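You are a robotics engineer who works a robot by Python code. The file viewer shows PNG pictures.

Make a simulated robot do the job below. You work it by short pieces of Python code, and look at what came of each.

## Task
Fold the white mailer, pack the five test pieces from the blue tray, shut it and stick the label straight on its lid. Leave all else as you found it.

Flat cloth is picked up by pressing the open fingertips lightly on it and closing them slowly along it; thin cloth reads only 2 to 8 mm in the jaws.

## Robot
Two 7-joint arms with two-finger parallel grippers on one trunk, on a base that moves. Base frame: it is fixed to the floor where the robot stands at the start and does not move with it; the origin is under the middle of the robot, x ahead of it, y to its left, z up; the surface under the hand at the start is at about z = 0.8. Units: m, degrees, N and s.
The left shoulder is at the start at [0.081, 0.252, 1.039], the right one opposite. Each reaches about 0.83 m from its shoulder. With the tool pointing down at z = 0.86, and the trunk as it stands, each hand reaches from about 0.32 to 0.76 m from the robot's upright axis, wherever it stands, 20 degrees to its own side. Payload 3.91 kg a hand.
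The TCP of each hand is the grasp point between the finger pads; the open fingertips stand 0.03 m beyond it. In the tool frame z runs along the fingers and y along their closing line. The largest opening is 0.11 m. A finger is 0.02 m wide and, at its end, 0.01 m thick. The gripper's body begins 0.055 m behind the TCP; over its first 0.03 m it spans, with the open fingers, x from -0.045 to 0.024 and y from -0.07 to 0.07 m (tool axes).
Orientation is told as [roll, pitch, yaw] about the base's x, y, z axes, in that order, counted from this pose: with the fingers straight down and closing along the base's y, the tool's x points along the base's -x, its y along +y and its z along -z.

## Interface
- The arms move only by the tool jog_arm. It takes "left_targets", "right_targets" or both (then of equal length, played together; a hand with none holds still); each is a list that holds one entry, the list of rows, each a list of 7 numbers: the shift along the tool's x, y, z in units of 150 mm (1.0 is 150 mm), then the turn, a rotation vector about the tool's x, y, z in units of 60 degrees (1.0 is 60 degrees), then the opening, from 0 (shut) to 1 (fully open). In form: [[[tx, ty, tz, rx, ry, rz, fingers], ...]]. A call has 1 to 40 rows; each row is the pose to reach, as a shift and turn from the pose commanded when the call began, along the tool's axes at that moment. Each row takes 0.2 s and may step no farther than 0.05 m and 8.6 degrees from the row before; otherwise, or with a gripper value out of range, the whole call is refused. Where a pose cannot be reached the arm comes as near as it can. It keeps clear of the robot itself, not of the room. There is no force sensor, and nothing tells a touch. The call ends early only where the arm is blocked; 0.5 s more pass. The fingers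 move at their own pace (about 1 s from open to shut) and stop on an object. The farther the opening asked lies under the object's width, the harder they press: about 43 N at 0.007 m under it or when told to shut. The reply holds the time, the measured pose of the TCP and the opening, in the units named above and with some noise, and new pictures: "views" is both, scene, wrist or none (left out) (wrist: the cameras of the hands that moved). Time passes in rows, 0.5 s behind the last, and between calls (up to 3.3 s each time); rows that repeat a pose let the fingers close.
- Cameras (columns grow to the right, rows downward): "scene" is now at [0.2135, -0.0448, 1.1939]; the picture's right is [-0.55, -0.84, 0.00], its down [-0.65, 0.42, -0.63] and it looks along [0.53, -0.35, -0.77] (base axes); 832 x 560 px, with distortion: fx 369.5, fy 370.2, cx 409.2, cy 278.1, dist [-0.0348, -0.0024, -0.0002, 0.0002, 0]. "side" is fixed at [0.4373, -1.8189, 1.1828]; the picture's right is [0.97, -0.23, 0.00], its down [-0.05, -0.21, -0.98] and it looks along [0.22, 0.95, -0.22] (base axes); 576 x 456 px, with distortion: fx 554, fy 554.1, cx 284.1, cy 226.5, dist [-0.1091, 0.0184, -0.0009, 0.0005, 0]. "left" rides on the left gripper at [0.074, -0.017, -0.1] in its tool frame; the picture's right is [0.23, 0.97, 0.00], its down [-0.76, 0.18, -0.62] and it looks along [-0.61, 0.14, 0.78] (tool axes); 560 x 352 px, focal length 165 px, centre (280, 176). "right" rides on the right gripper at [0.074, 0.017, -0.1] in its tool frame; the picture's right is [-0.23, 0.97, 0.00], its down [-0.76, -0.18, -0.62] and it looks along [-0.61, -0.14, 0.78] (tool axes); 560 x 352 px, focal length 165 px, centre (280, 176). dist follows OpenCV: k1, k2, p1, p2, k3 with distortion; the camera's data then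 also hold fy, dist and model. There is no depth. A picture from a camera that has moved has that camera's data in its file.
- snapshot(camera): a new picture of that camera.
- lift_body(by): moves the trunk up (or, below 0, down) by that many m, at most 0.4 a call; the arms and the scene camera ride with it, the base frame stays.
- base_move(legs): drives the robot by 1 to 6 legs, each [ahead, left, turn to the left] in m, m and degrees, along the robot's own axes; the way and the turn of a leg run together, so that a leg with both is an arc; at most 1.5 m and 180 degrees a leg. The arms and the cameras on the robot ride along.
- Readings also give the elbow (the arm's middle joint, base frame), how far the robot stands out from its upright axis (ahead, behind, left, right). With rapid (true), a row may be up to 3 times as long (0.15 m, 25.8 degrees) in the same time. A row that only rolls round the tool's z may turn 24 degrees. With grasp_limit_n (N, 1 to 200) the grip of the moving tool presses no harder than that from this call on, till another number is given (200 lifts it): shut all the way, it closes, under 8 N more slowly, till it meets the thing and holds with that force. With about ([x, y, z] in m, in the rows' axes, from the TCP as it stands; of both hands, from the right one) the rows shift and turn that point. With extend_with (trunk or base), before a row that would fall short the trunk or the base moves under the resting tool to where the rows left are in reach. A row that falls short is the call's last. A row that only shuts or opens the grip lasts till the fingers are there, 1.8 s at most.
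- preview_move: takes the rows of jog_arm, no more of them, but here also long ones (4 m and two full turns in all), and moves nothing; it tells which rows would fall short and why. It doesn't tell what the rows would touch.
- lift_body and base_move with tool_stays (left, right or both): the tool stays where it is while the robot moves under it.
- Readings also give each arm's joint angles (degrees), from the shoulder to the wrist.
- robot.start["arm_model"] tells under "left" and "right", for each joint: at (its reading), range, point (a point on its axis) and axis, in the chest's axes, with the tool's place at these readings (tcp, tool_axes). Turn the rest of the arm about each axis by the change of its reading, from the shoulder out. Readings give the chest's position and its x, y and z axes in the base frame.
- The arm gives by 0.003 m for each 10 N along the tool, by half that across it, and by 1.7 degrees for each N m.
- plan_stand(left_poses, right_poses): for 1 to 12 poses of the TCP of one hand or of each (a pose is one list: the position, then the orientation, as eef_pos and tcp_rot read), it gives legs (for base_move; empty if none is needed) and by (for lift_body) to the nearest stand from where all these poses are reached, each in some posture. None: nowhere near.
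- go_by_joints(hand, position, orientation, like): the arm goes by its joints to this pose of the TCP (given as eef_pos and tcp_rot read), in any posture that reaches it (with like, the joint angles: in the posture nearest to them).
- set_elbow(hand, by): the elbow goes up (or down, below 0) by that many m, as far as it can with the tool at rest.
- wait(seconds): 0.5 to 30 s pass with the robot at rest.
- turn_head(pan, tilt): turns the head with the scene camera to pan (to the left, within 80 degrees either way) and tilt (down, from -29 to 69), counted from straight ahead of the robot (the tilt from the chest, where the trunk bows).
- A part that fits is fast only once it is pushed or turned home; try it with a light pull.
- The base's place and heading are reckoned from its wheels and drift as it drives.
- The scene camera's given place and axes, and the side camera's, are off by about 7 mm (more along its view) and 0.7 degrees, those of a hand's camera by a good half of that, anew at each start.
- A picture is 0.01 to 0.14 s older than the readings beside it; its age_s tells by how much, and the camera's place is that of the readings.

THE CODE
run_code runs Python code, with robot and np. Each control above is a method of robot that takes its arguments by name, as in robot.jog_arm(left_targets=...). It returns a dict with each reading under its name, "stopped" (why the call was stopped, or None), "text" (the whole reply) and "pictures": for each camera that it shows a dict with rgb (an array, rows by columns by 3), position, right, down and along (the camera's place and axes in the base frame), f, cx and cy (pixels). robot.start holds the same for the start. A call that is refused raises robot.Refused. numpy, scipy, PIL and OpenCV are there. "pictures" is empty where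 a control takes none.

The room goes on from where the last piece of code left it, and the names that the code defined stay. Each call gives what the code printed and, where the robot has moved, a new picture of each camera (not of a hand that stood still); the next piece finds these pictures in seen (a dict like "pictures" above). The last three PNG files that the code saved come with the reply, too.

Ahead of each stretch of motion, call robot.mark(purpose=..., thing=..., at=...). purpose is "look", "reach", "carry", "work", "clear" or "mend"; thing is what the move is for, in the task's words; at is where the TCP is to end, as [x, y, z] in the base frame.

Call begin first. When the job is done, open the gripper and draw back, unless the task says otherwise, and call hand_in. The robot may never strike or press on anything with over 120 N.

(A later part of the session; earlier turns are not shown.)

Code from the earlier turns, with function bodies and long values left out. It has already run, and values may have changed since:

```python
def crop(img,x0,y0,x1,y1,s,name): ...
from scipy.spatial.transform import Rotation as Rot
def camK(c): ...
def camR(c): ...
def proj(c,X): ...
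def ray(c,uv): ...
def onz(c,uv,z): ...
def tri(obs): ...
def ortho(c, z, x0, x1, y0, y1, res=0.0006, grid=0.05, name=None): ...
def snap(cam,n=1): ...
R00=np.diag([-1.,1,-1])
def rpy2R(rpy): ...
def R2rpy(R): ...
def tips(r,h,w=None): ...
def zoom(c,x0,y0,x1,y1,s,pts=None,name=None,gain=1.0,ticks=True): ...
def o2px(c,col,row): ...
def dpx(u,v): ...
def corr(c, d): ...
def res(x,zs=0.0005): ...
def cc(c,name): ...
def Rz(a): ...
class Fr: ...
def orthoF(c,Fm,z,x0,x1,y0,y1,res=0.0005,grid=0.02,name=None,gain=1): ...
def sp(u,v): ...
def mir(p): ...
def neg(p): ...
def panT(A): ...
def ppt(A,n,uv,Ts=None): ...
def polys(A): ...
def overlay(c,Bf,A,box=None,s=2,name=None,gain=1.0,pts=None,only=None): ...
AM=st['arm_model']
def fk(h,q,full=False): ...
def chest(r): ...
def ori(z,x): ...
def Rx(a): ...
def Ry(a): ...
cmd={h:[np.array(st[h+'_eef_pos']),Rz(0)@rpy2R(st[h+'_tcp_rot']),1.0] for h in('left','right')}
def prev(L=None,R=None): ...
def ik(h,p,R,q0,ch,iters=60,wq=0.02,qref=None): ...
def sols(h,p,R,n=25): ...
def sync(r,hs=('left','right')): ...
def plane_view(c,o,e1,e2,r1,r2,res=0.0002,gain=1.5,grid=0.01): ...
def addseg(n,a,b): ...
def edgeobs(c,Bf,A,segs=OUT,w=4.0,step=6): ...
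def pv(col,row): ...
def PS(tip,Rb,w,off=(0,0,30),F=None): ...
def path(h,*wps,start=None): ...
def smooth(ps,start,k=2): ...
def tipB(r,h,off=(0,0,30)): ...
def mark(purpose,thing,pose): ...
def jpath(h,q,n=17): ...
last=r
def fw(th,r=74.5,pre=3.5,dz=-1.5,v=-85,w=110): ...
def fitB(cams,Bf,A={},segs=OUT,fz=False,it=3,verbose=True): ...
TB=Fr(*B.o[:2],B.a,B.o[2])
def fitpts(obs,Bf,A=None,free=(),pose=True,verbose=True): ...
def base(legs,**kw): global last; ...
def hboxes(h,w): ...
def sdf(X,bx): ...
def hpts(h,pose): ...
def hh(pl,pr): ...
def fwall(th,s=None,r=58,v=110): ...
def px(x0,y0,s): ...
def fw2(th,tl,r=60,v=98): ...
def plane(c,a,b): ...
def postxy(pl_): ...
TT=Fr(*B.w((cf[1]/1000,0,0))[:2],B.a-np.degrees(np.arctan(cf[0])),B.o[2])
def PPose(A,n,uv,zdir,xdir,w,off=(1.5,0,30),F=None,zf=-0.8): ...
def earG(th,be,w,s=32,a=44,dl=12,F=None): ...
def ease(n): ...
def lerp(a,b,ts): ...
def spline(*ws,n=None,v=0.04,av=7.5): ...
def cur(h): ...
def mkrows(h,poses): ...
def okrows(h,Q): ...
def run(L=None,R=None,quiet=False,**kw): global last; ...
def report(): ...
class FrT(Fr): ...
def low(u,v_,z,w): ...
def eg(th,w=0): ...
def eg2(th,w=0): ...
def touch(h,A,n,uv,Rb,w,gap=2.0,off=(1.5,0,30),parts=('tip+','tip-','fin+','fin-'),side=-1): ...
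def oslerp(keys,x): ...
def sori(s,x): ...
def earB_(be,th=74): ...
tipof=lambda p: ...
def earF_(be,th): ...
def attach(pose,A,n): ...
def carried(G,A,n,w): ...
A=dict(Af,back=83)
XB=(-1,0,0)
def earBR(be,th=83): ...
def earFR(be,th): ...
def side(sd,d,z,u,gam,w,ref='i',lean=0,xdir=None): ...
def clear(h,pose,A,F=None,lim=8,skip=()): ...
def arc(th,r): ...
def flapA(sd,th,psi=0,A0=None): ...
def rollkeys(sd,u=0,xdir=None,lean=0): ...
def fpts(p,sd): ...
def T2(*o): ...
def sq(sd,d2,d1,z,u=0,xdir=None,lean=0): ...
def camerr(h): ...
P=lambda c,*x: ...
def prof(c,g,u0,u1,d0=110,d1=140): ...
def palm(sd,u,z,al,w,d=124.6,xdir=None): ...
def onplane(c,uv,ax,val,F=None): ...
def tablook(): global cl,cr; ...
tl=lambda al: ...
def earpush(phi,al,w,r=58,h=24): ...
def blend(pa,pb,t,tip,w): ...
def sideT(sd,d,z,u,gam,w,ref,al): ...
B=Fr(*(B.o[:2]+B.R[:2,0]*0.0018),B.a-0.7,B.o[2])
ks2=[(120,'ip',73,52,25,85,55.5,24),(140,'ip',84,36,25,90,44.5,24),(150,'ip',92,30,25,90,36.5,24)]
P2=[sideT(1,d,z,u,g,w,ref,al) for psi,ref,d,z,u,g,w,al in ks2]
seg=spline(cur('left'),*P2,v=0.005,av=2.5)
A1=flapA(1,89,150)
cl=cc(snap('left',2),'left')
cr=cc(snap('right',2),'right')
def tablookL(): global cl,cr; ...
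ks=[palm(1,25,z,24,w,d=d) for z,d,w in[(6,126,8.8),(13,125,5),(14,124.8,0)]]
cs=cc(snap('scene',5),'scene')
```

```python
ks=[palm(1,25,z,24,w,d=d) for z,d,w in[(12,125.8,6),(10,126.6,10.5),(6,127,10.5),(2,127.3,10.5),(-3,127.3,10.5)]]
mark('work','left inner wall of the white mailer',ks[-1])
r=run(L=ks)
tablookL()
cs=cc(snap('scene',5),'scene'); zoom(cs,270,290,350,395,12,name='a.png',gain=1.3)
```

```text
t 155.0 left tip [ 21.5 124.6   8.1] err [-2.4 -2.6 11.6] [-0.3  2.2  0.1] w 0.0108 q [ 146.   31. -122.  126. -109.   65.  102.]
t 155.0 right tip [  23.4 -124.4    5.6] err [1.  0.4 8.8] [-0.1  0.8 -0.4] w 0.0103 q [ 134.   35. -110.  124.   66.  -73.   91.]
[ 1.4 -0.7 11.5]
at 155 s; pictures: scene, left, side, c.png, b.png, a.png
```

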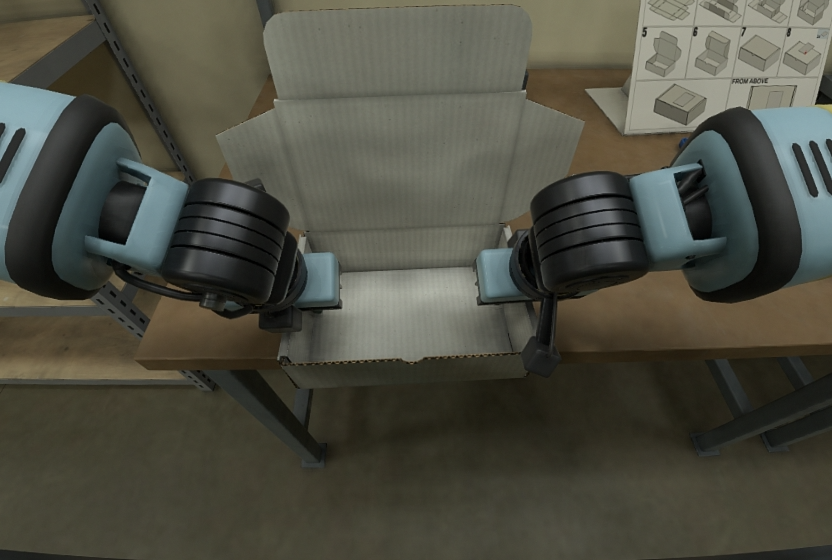

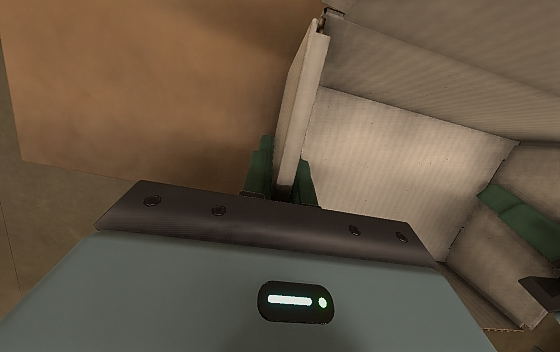

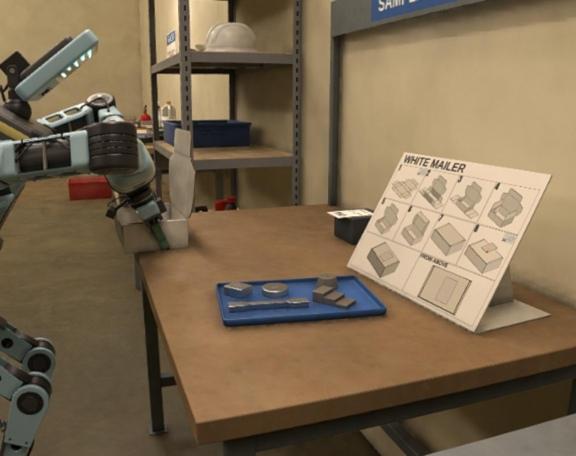

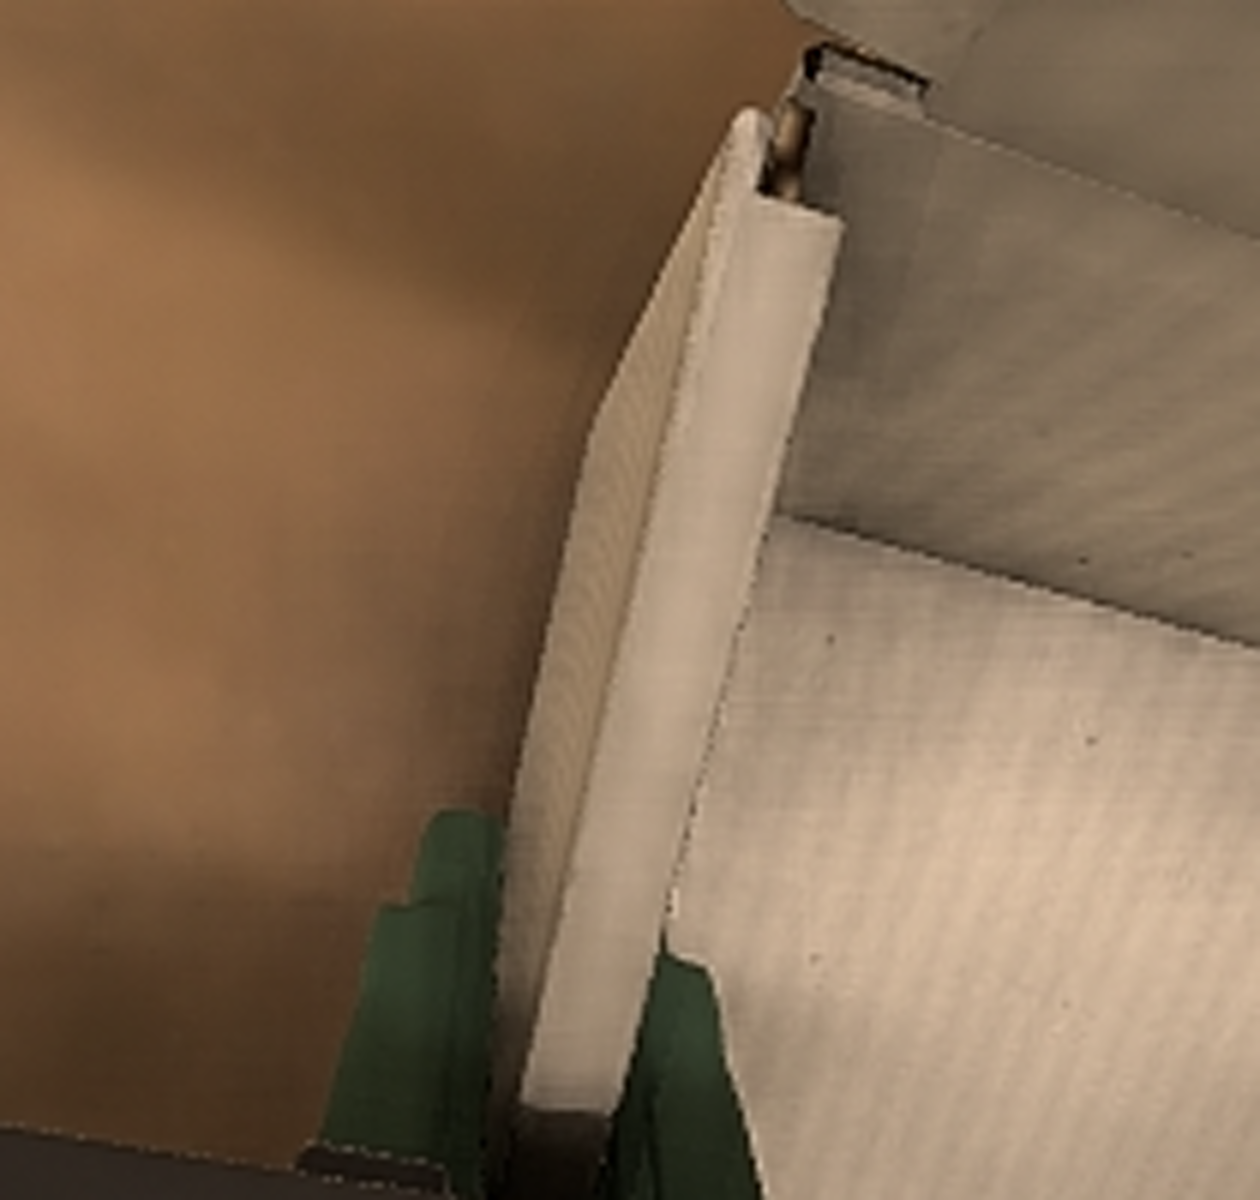

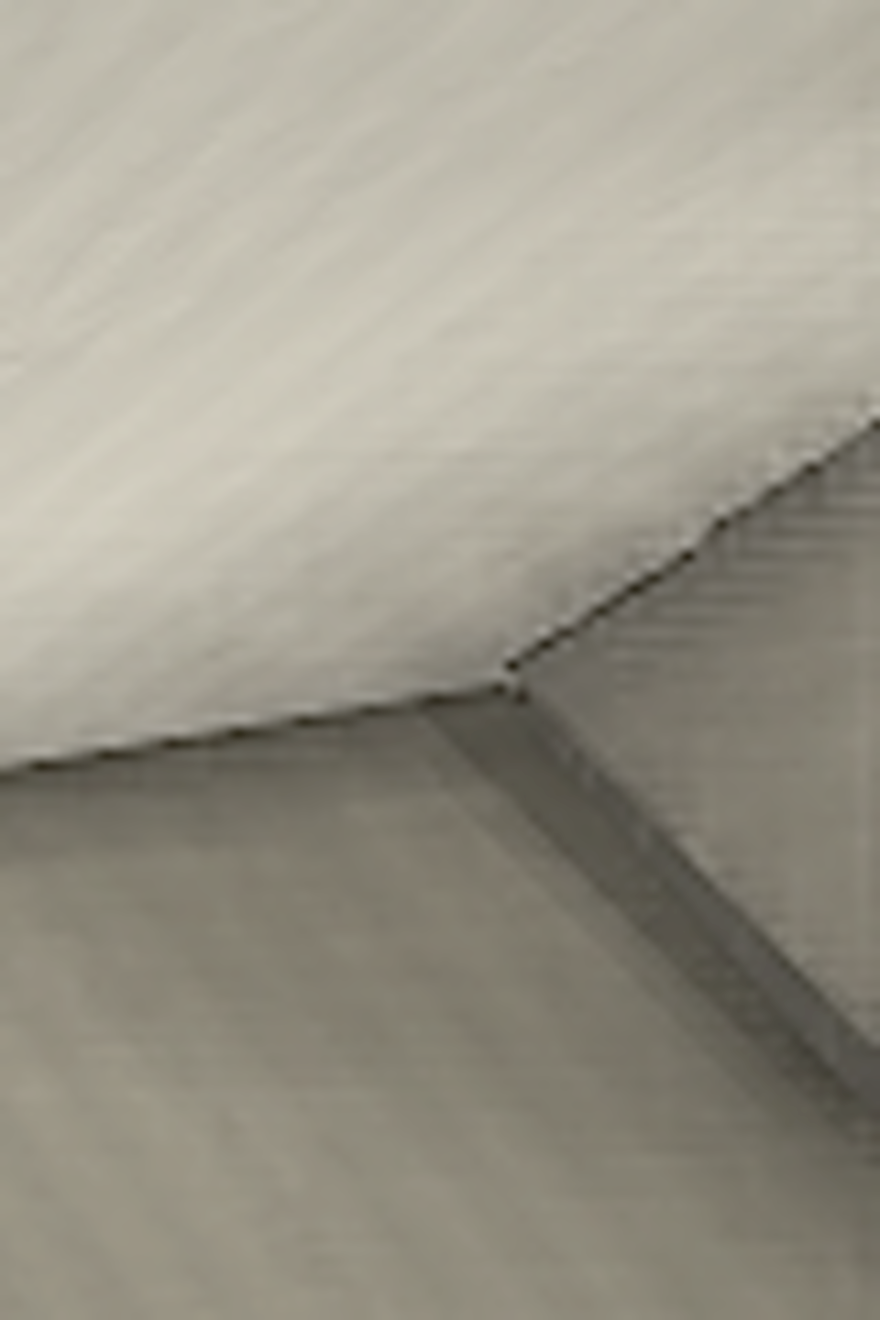

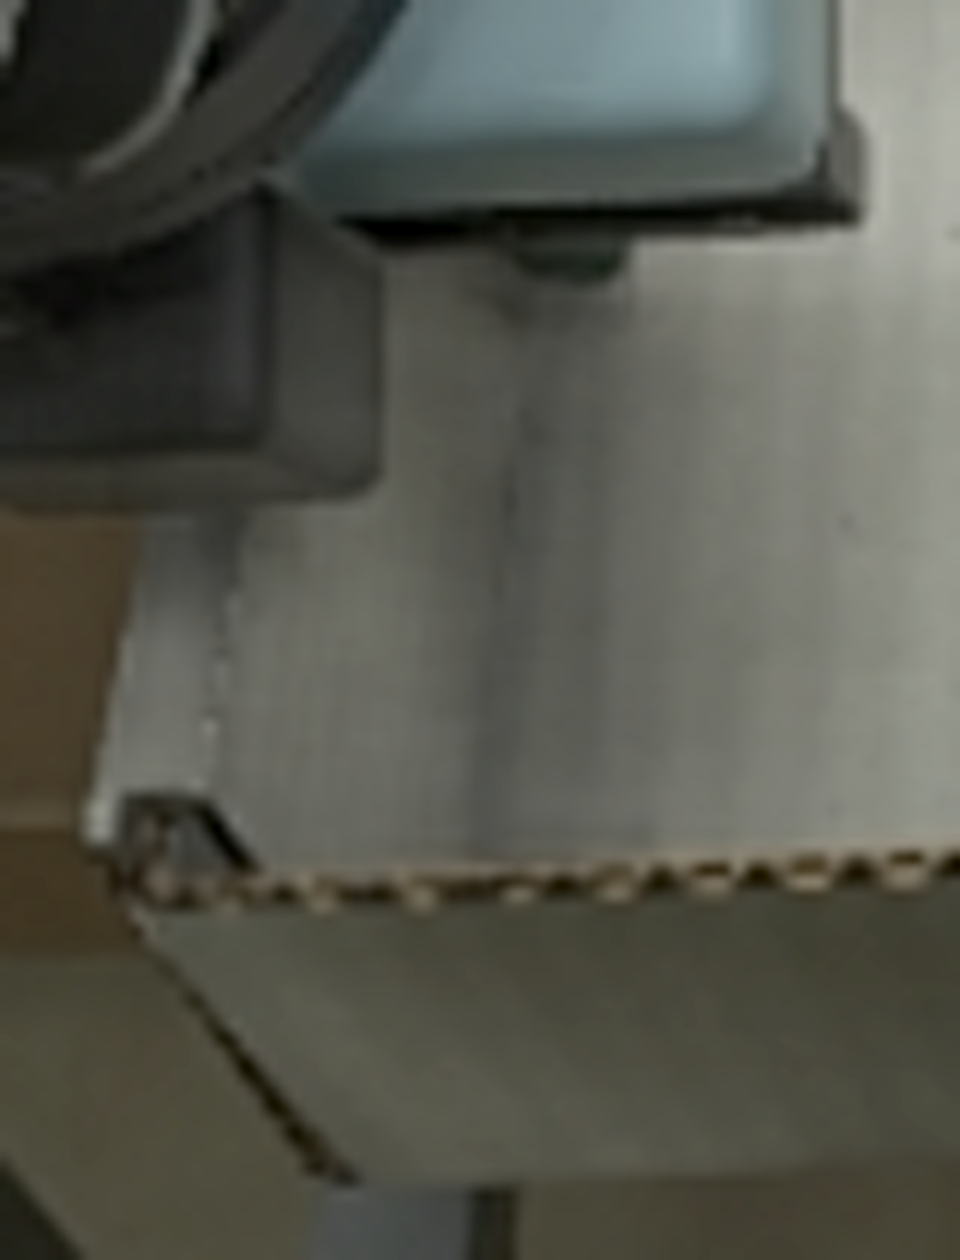

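```python
cl=cc(snap('left',8),'left'); zoom(cl,430,125,540,275,9,name='a.png',gain=1.5)
cr=cc(snap('right',3),'right'); zoom(cr,100,0,420,230,4,name='b.png')
cs=cc(snap('scene',3),'scene'); overlay(cs,B,dict(A,oL=90,sL=90,iL=90),box=(230,200,590,410),s=4.5,name='c.png')
```

```text
at 155 s; pictures: a.png, b.png, c.png
```

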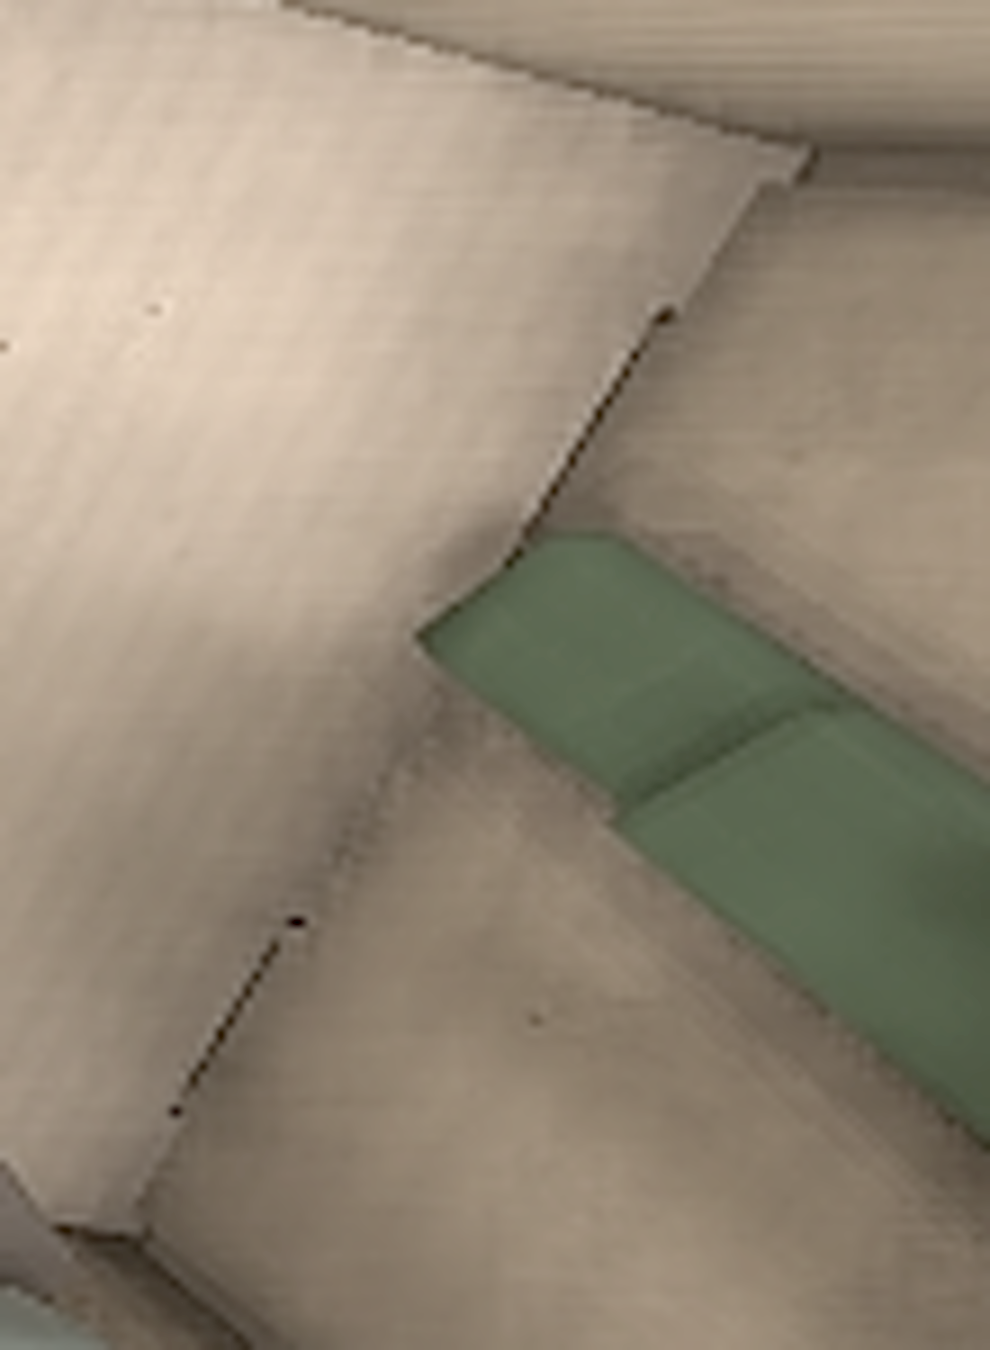

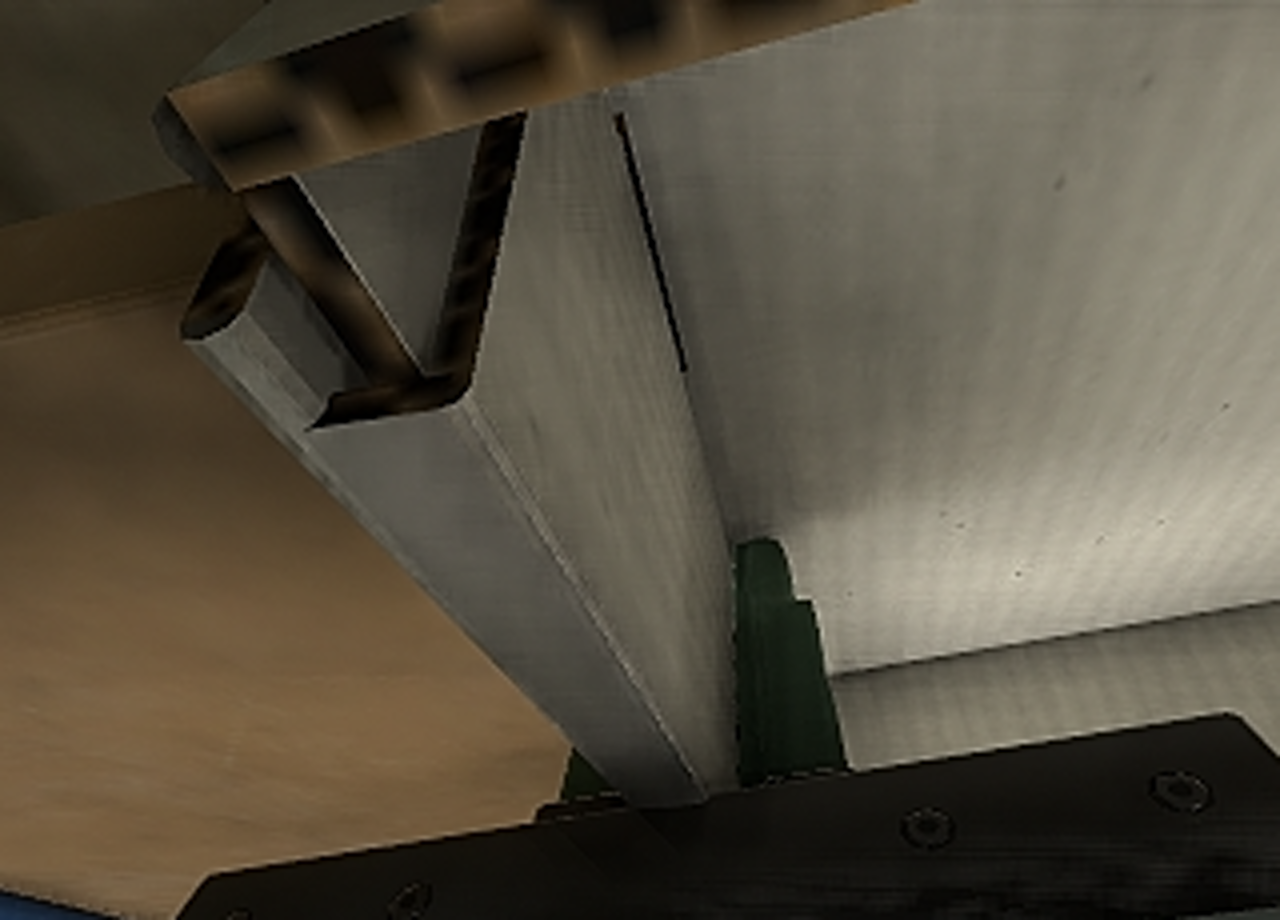

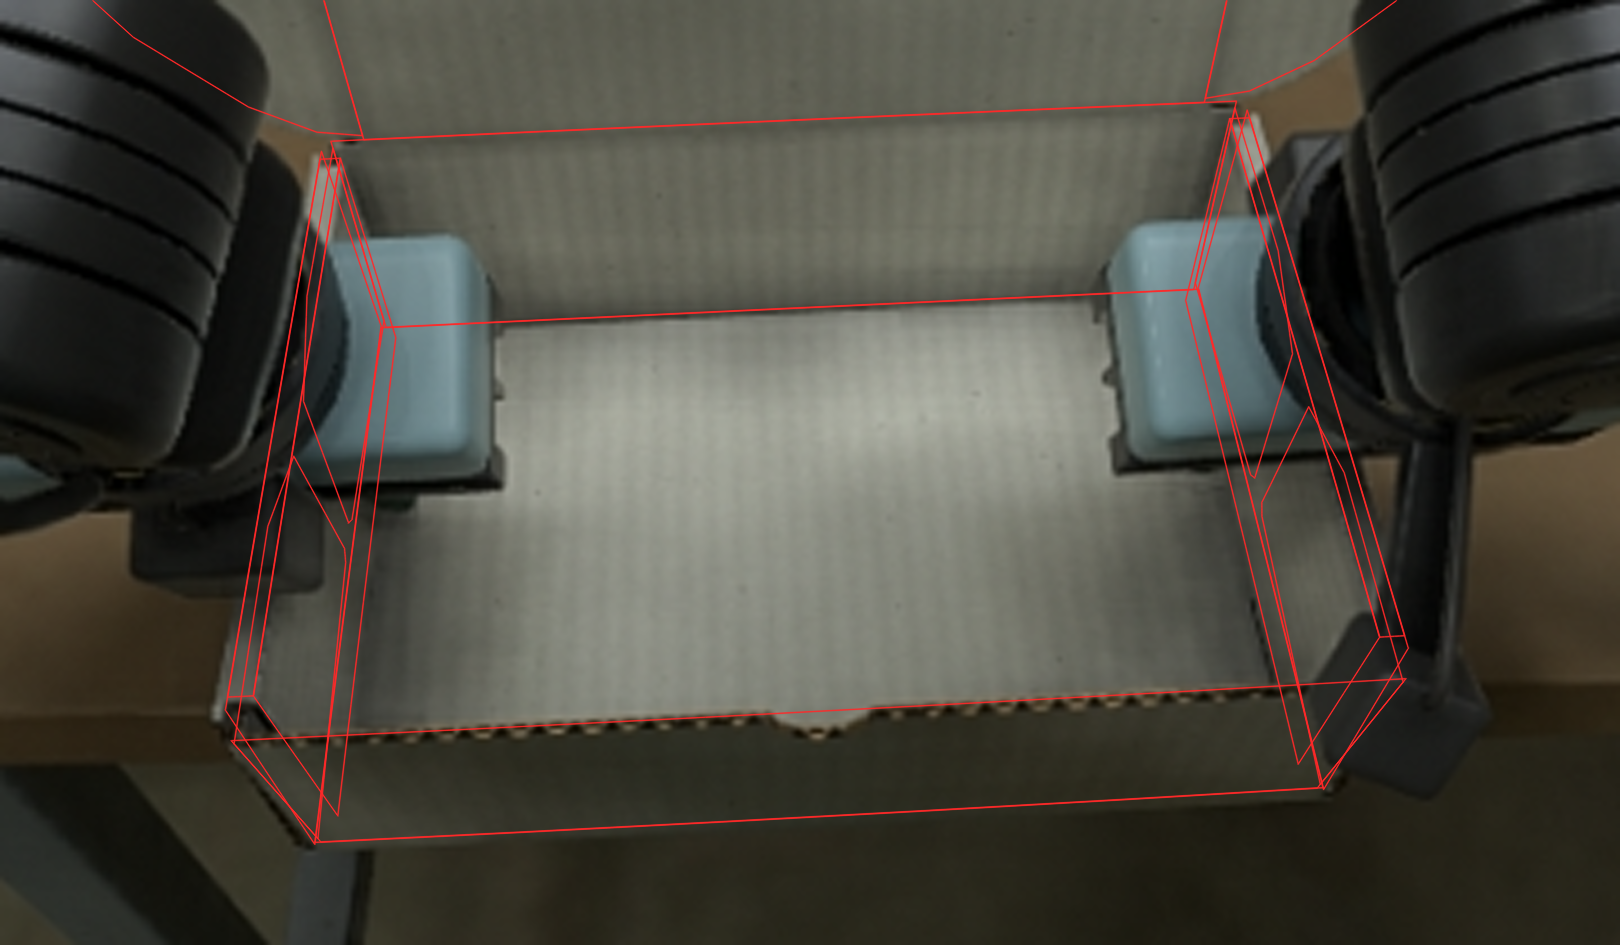

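```python
c2=cc(snap('side',8),'side'); zoom(c2,200,255,400,340,8,name='a.png',gain=1.3)
print('TB',TB.o,TB.a,'TT',TT.o,TT.a,'B',B.o,B.a)
print('B in TT',(TT.l(B.o)*1000).round(0),'TB in TT',(TT.l(TB.o)*1000).round(0))
for nm,uv,z in[('tray FL',(217,283),0.812),('tray FR',(224,321),0.812),('tray BR',(385,309),0.812),('tray BL',(355,276),0.812),('block',(237,286),0.825),('disc',(275,286),0.82),('bar0',(229,304),0.815),('bar1',(308,301),0.815),('cone',(327,277),0.83),('step',(333,296),0.815),('card L',(348,265),0.80),('card R',(476,332),0.80)]:
    X=onz(c2,np.array(uv,float),z); X=np.array(X).reshape(-1,3)[0]; print(nm,X.round(3),(TT.l(X)*1000).round(0))
print('label',(TT.l(np.array([[0.908,-0.433,0.870],[0.900,-0.358,0.871]]))*1000).round(0))
print('robot',(TT.l(np.array([-0.044,-0.32,0]))*1000).round(0))
for z in(0.1,0.25,0.35): print('base front',z,(TT.l(np.array(onz(cs,np.array([500.,552]),z)).reshape(-1,3))*1000).round(0))
zoom(c2,0,230,330,456,4,name='b.png',gain=1.5)
```

```text
TB [ 0.5643 -0.238   0.8016] 6.703719500816527 TT [ 0.3626 -0.2656  0.8016] 6.650085900277647 B [ 0.4125 -0.2666  0.8016] 8.808074988732931
B in TT [49. -7.  0.] TB in TT [204.   4.  -0.]
tray FL [ 0.552 -0.723  0.812] [ 135. -476.   10.]
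tray FR [ 0.541 -0.926  0.812] [ 101. -677.   10.]
tray BR [ 0.834 -0.937  0.812] [ 390. -721.   10.]
tray BL [ 0.847 -0.743  0.812] [ 426. -530.   10.]
block [ 0.584 -0.787  0.825] [ 160. -544.   23.]
disc [ 0.66 -0.79  0.82] [ 235. -555.   18.]
bar0 [ 0.559 -0.855  0.815] [ 127. -609.   13.]
bar1 [ 0.706 -0.873  0.815] [ 270. -643.   13.]
cone [ 0.769 -0.787  0.83 ] [ 344. -565.   28.]
step [ 0.76  -0.858  0.815] [ 326. -634.   13.]
card L [ 0.873 -0.626  0.8  ] [ 465. -417.   -2.]
card R [ 0.956 -1.046  0.8  ] [ 499. -844.   -2.]
label [[ 522. -229.   68.]
 [ 523. -154.   69.]]
robot [-410.   -7. -802.]
base front 0.1 [[-191. -218. -702.]]
base front 0.25 [[-191. -189. -552.]]
base front 0.35 [[-191. -170. -452.]]
at 155 s; pictures: a.png, b.png
```

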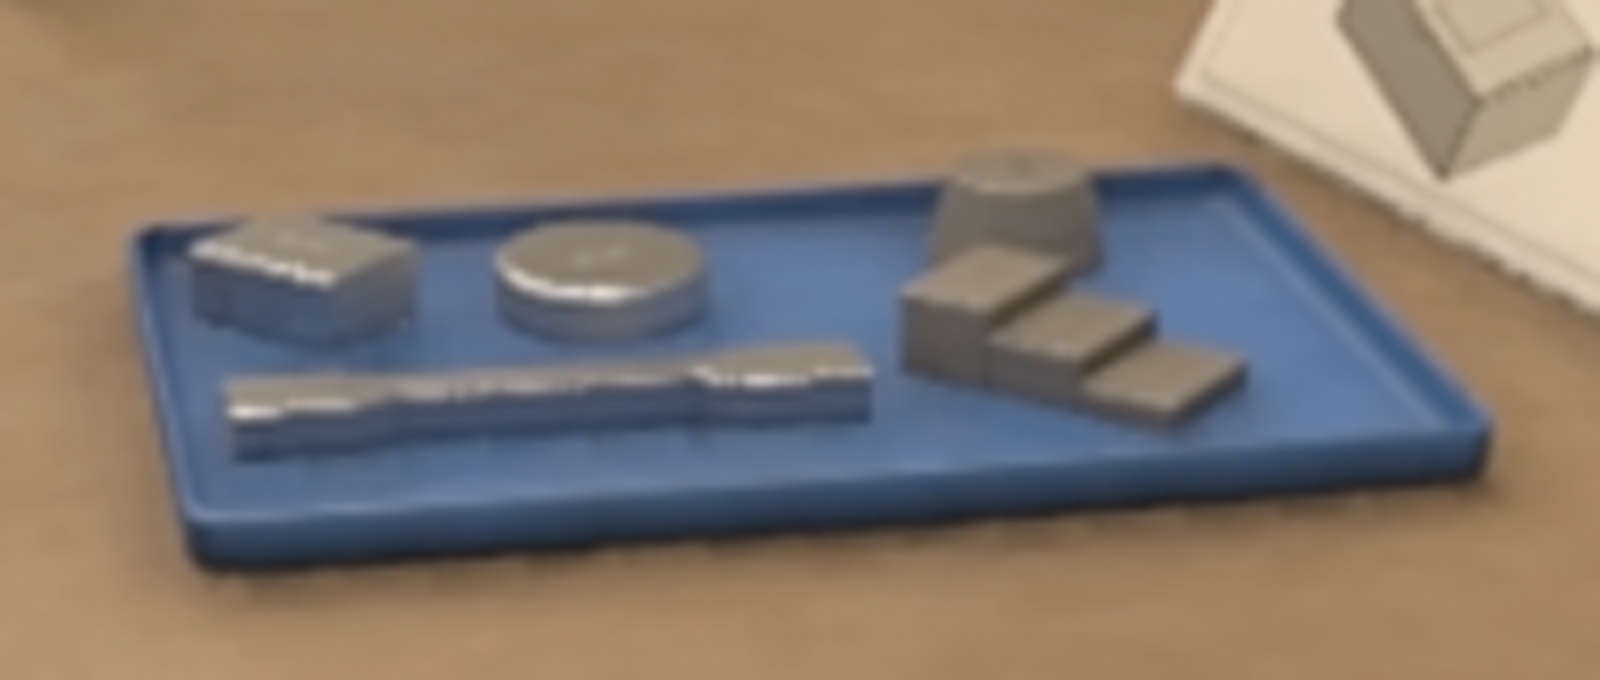

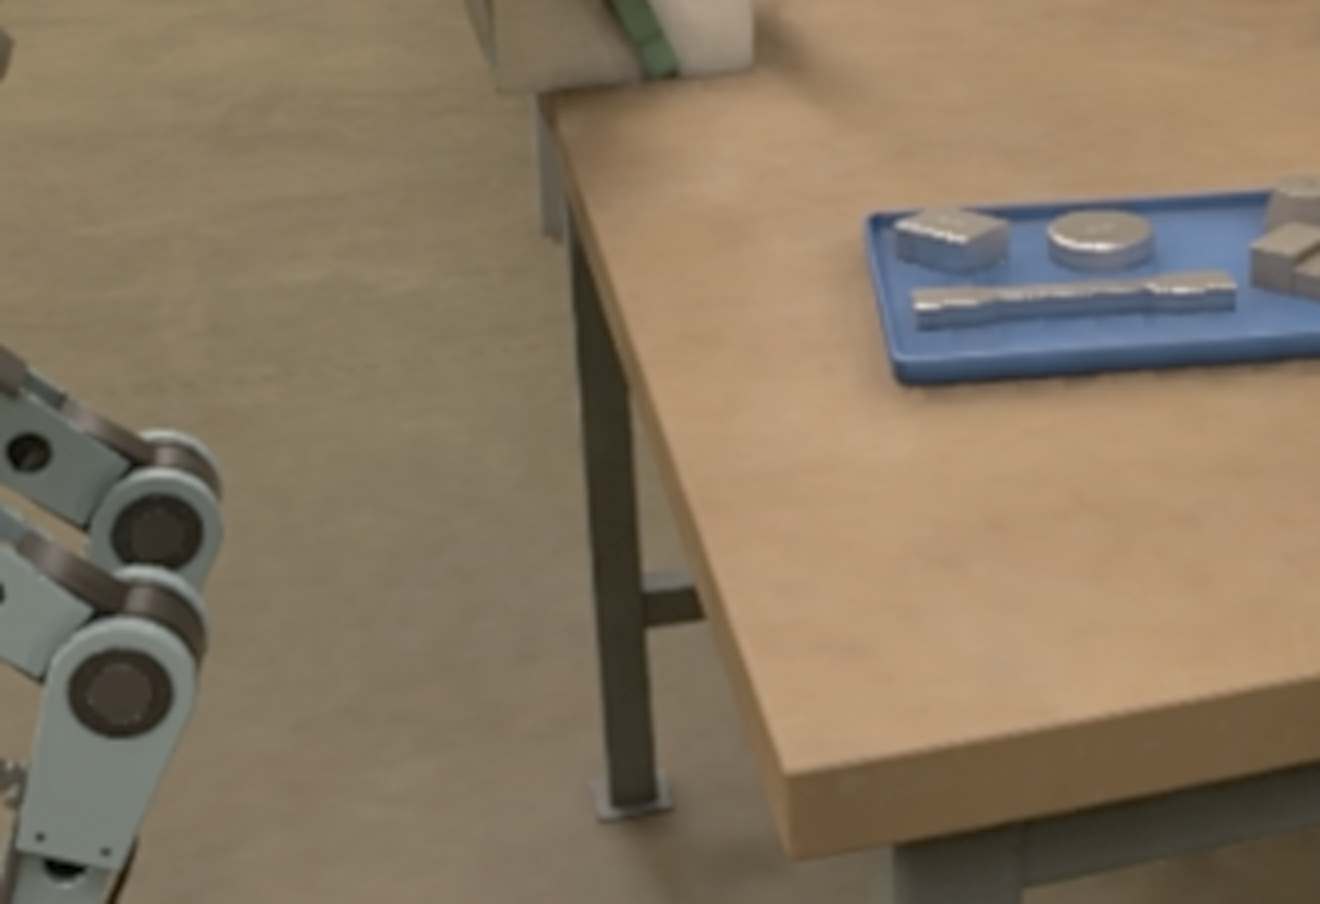

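```python
def wp(u,v,z,yaw=0): return [*map(float,TT.w(np.array([u,v,z])/1000).round(4)),0.,0.,float(TT.a+yaw)]
ps=[wp(160,-544,35),wp(235,-555,35),wp(198,-626,35,-13),wp(344,-565,35),wp(326,-634,35,-40),wp(130,-300,35),wp(130,-160,35),wp(344,-565,150)]
print(robot.plan_stand(right_poses=ps)['text'])
```

```text
legs: [[0.225, -0.15, 0.0]]
by: 0.0
at 155 s; pictures: scene, side
```

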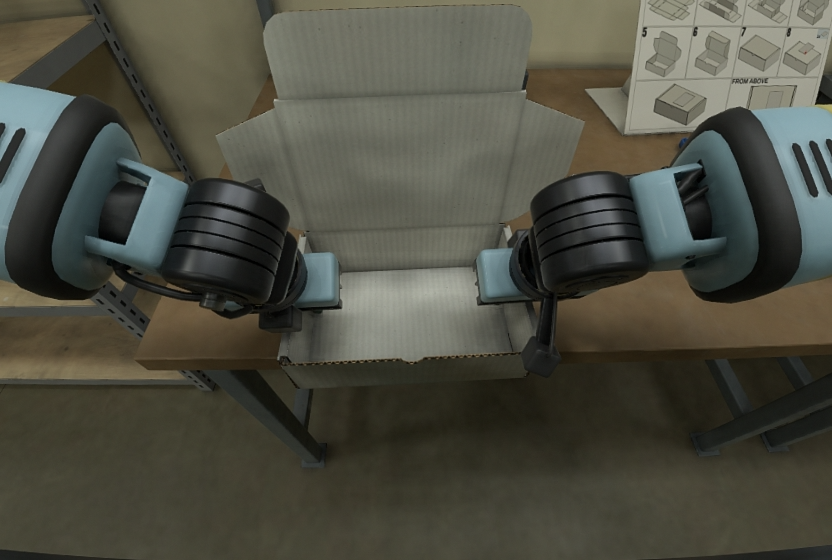

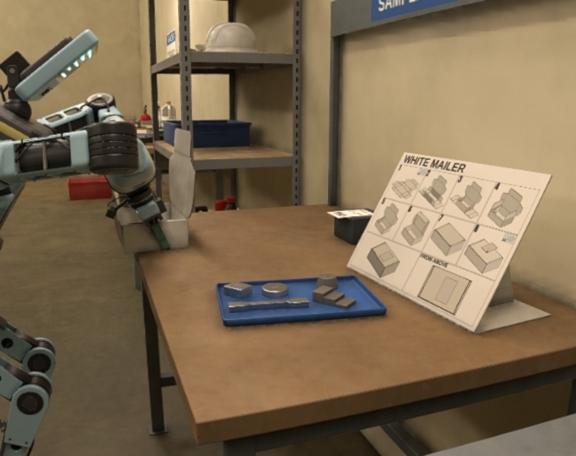

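```python
ch0=chest(last); x0,y0,h0=last['robot x, y, heading']
def chest_at(u,v,hd):
    p=TT.w(np.array([u,v,0])/1000); R_=Rz(hd-h0); c=ch0[0]-np.array([x0,y0,0]); return np.array([p[0],p[1],0])+R_@c,R_@ch0[1]
qR=np.array(last['right_joint angles'])
def TP(u,v,z,yaw=0,tilt=0,dirn=0):
    a=np.radians(dirn); ax=np.array([-np.sin(a),np.cos(a),0])
    Rb=Rot.from_rotvec(-ax*np.radians(tilt)).as_matrix()@Rz(yaw)@R00
    return PS((u,v,z),Rb,50,F=TT)
for st_ in[(-330,-230),(-300,-230),(-280,-240),(-260,-230)]:
    c_=chest_at(*st_,TT.a); out=[]
    for nm,u,v,z,yaw in[('block',160,-544,5,0),('cone',344,-565,5,0),('cone up',344,-565,110,0),('step',326,-634,5,-40),('boxL',st_[0]+470,st_[1]+70,10,0),('boxL up',st_[0]+470,st_[1]+70,120,0)]:
        ok=None
        for tilt in(0,8,16,24,32):
            p=TP(u,v,z,yaw,tilt,-10 if 'box' not in nm else 20); q,e,pts=ik('right',p[0],p[1],qR,c_,iters=100)
            if e<1e-3: ok=(tilt,round(q[3]),round(q[5])); break
        out.append((nm,ok))
    print(st_,out)
print(AM['right']['range'])
```

```text
(-330, -230) [('block', (0, 110, -89)), ('cone', (0, 51, -90)), ('cone up', (0, 48, -98)), ('step', (0, 53, -90)), ('boxL', (0, 87, -87)), ('boxL up', (0, 84, -93))]
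(-300, -230) [('block', (0, 117, -89)), ('cone', (0, 65, -89)), ('cone up', (0, 62, -98)), ('step', (0, 66, -89)), ('boxL', (0, 87, -87)), ('boxL up', (0, 84, -93))]
(-280, -240) [('block', (0, 121, -90)), ('cone', (0, 72, -89)), ('cone up', (0, 70, -98)), ('step', (0, 74, -89)), ('boxL', (0, 87, -87)), ('boxL up', (0, 84, -93))]
(-260, -230) [('block', (0, 125, -90)), ('cone', (0, 79, -89)), ('cone up', (0, 77, -98)), ('step', (0, 79, -89)), ('boxL', (0, 87, -87)), ('boxL up', (0, 84, -93))]
[[-66.0, 170.0], [-23.0, 147.0], [-147.0, 147.0], [2.0, 144.0], [-164.0, 164.0], [-115.0, 115.0], [-172.0, 172.0]]
at 155 s; pictures: none, as the robot has not moved
```

```python
A.update(oL=90,sL=90,iL=90)
def palmF(F,sd,u,z,al,w,d=124.6,dz=0):
    a=np.radians(al); return PS((u,sd*d,z+dz),ori((np.sin(a),0,-np.cos(a)),(1,0,0) if sd>0 else XB),w,F=F)
L=[palmF(B,1,24,z,24,w,d) for z,w,d in[(5,10.5,126),(11.5,10.5,125),(11.5,3,125),(11.5,3,125)]]
R=[palmF(B,-1,23.5,z,24,w,d) for z,w,d in[(3,10,125.5),(9,10,125),(9,3,125),(9,3,125)]]
def Bmix(t): return Fr(*(B.o[:2]+TT.R[:2,0]*0.06*t),B.a+(6.0-B.a)*t,B.o[2])
for t,dz in[(0,5),(0.1,9),(0.35,10),(0.65,10),(0.9,10),(1,10)]:
    L.append(palmF(Bmix(t),1,24,11.5,24,3,125,dz)); R.append(palmF(Bmix(t),-1,23.5,9,24,3,125,dz))
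print(prev(L=L,R=R))
mark('carry','white mailer',R[-1])
r=run(L=L,R=R,grasp_limit_n=10)
B=Bmix(1)
cs=cc(snap('scene',2),'scene'); Bup=Fr(*B.o[:2],B.a,B.o[2]+0.01); overlay(cs,Bup,A,box=(200,120,620,400),s=3.5,name='c.png')
c2=cc(snap('side',3),'side'); overlay(c2,Bup,A,box=(90,110,260,280),s=6,name='a.png')
```

```text
every row is in reach
t 158.2 left tip [ 91.4 121.7  19.2] err [ 1.5  0.5 -2.2] [-0.4  0.2 -0.2] w 0.0093 q [ 145.   30. -122.  114. -106.   61.   89.]
t 158.2 right tip [  79.4 -127.    17.3] err [ 1.9  1.3 -1.7] [-0.2 -0.4 -0.1] w 0.0091 q [ 134.   32. -109.  114.   69.  -72.   87.]
at 158 s; pictures: scene, right, left, side, c.png, a.png
```

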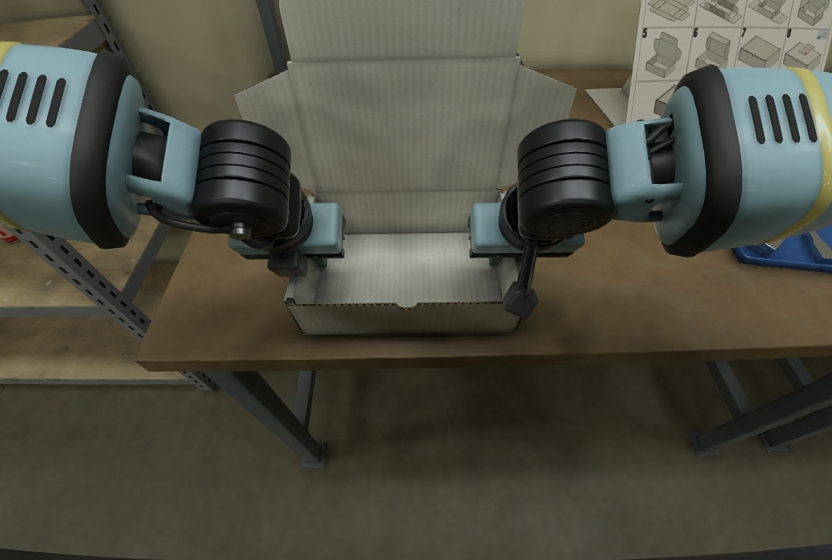

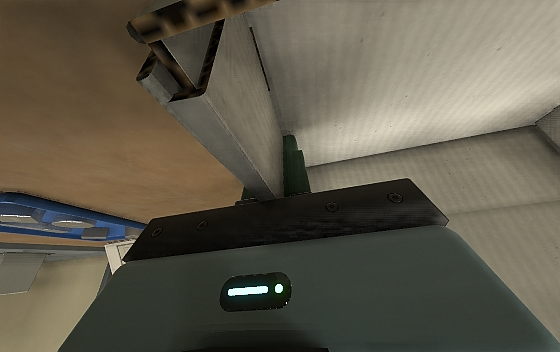

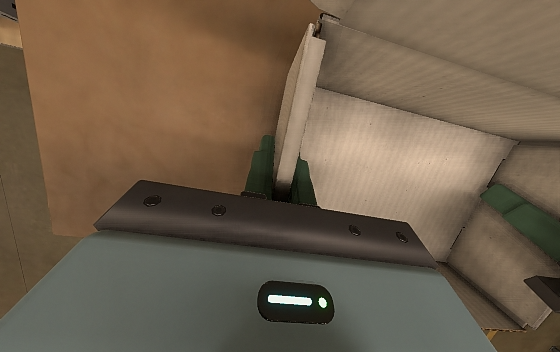

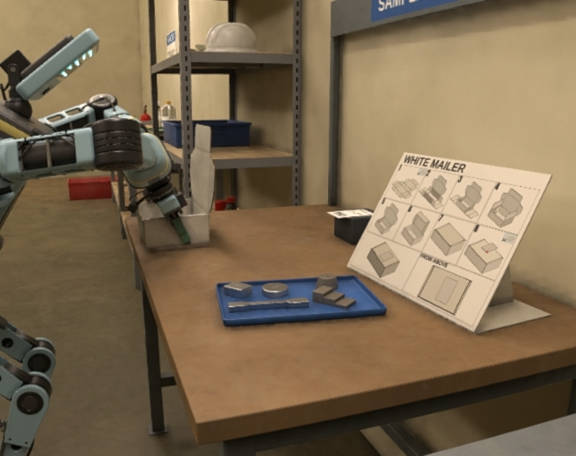

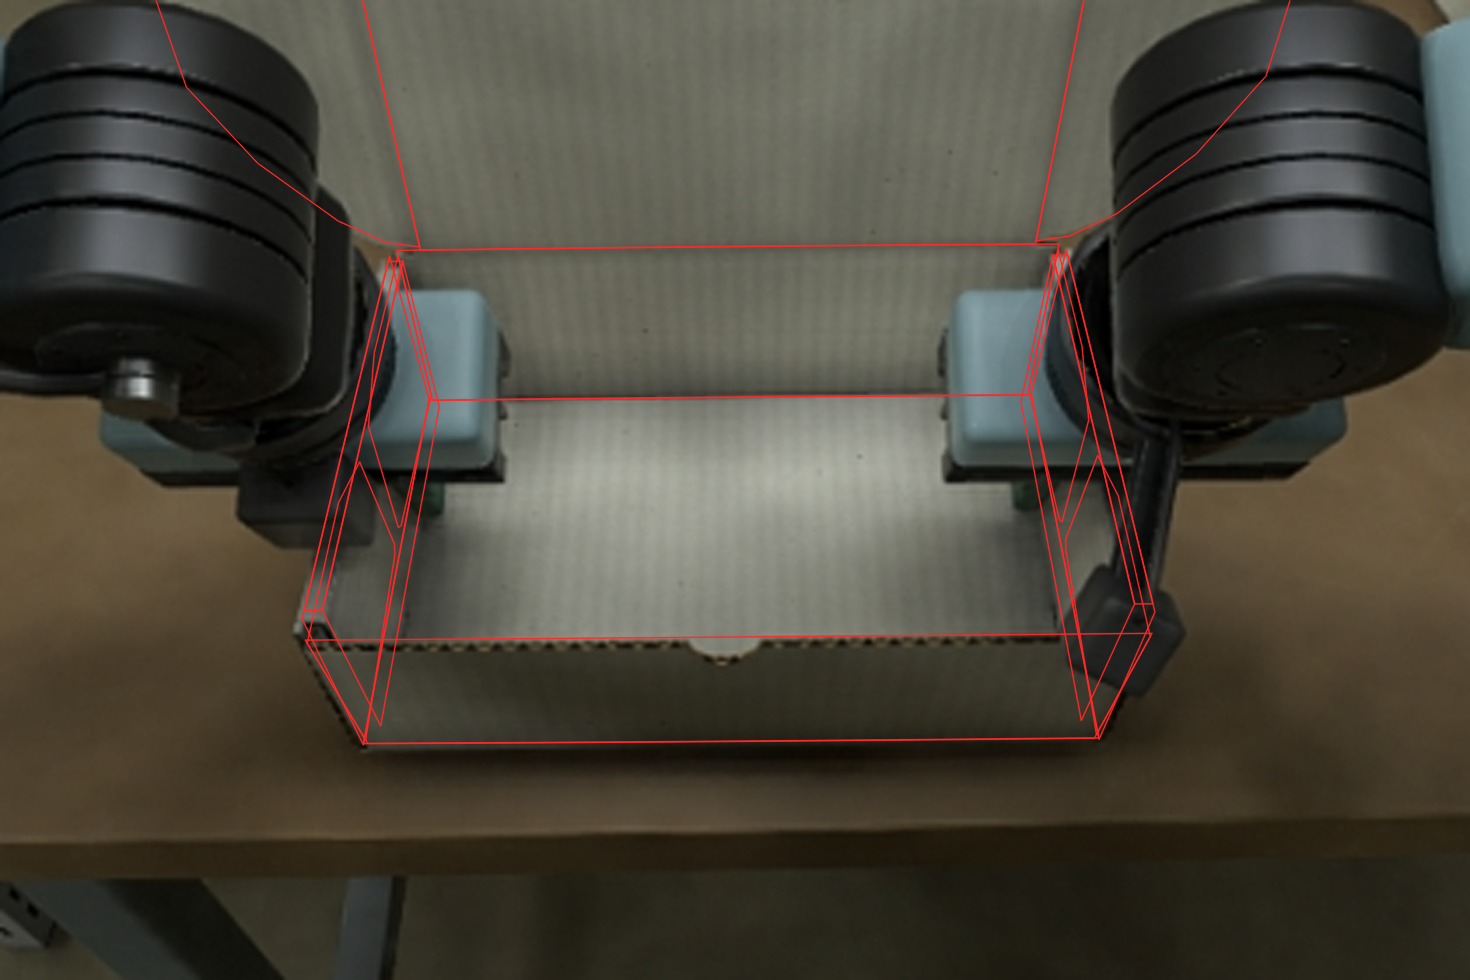

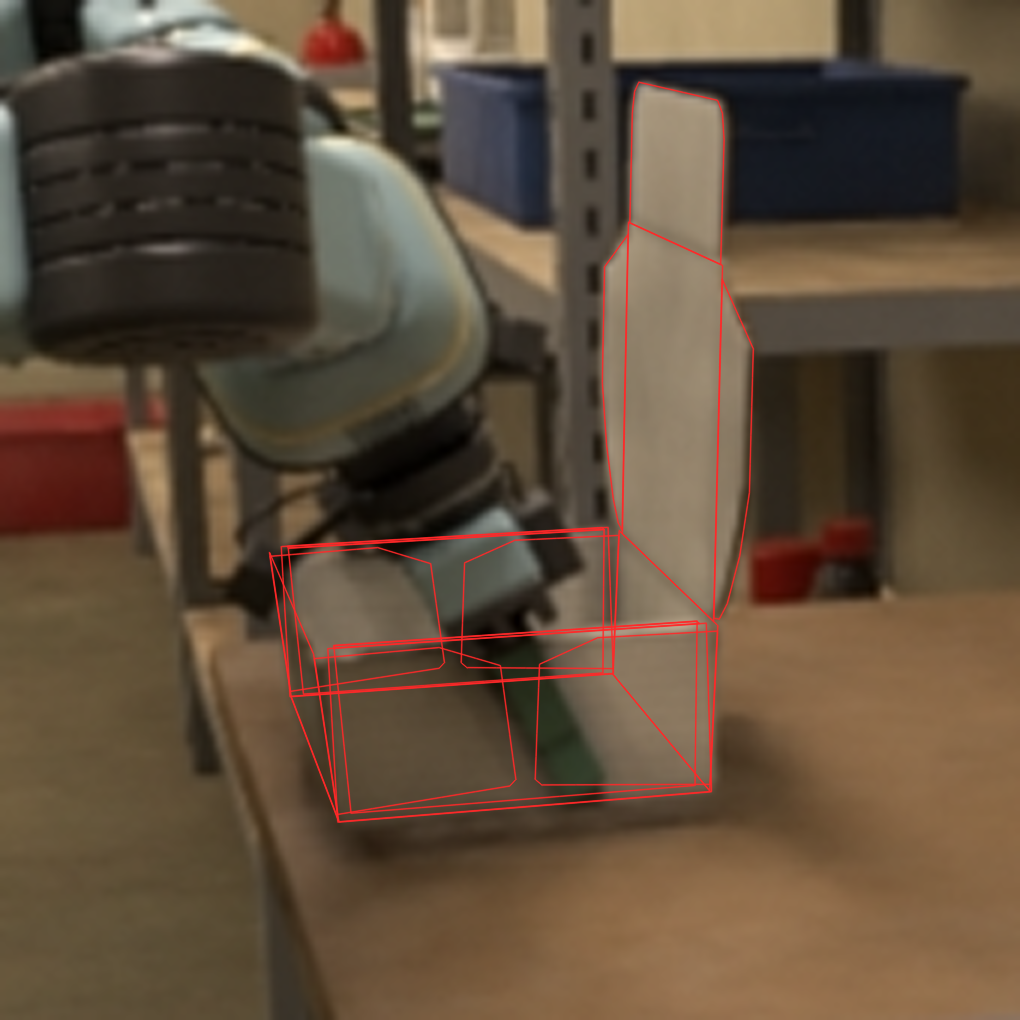

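```python
o0=np.array(last['robot x, y, heading']); ch0=chest(last)
robot.mark(purpose='carry',thing='white mailer',at=[round(float(a),3) for a in cmd['right'][0]+Rz(6)@np.array([0.09,-0.218,0])])
r=base([[0.09,-0.218,0]])
o1=np.array(r['robot x, y, heading']); dR=Rz(o1[2]-o0[2]); mv=lambda p: dR@(np.array(p)-[*o0[:2],0])+[*o1[:2],0]
for h in cmd: cmd[h]=[mv(cmd[h][0]),dR@cmd[h][1],cmd[h][2]]
B=Fr(*mv(B.o)[:2],B.a+o1[2]-o0[2],B.o[2])
report(); print(r['text'])
cs=cc(snap('scene',2),'scene'); Bup=Fr(*B.o[:2],B.a,B.o[2]+0.008); overlay(cs,Bup,A,box=(200,120,620,400),s=3.5,name='c.png')
c2=cc(snap('side',3),'side'); overlay(c2,Bup,A,box=(140,110,310,290),s=6,name='a.png')
```

```text
None [ 0.0659 -0.528   5.9   ] []
t 161.1 left tip [ 25.4 124.3  18.9] err [ 1.5 -0.5 -2.5] [-0.4  0.3  0. ] w 0.0093 q [ 145.   30. -121.  114. -106.   61.   88.]
t 161.1 right tip [  26.7 -125.3   16.6] err [ 3.  -0.3 -2.4] [-0.2 -0.3  0.1] w 0.0091 q [ 134.   32. -109.  114.   69.  -72.   87.]
t: 161.1
left_eef_pos: [0.5822, -0.3436, 0.848]
left_tcp_rot: [0.4, 23.7, -173.9]
left_width: 0.0093
left_joint angles: [145.2, 30.2, -121.4, 114.3, -105.7, 61.2, 88.5]
left_elbow: [0.3857, -0.0954, 1.1487]
right_eef_pos: [0.6089, -0.5919, 0.8456]
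right_tcp_rot: [-0.2, -24.3, 6.1]
right_width: 0.0091
right_joint angles: [134.4, 32.1, -108.6, 113.7, 68.8, -72.1, 86.9]
right_elbow: [0.4809, -0.8963, 1.0976]
trunk travel left (down, up): [-0.311, 0.203]
robot x, y, heading: [0.0659, -0.528, 5.9]
stands out: [0.58, 0.314, 0.471, 0.475]
chest position: [0.1262, -0.5239, 1.0604]
chest axes: [[0.8337, 0.0901, -0.5449], [-0.1073, 0.9942, 0.0002], [0.5417, 0.0583, 0.8385]]
head pan, tilt: [0.1, 52.0]
at 161 s; pictures: scene, right, left, side, c.png, a.png
```

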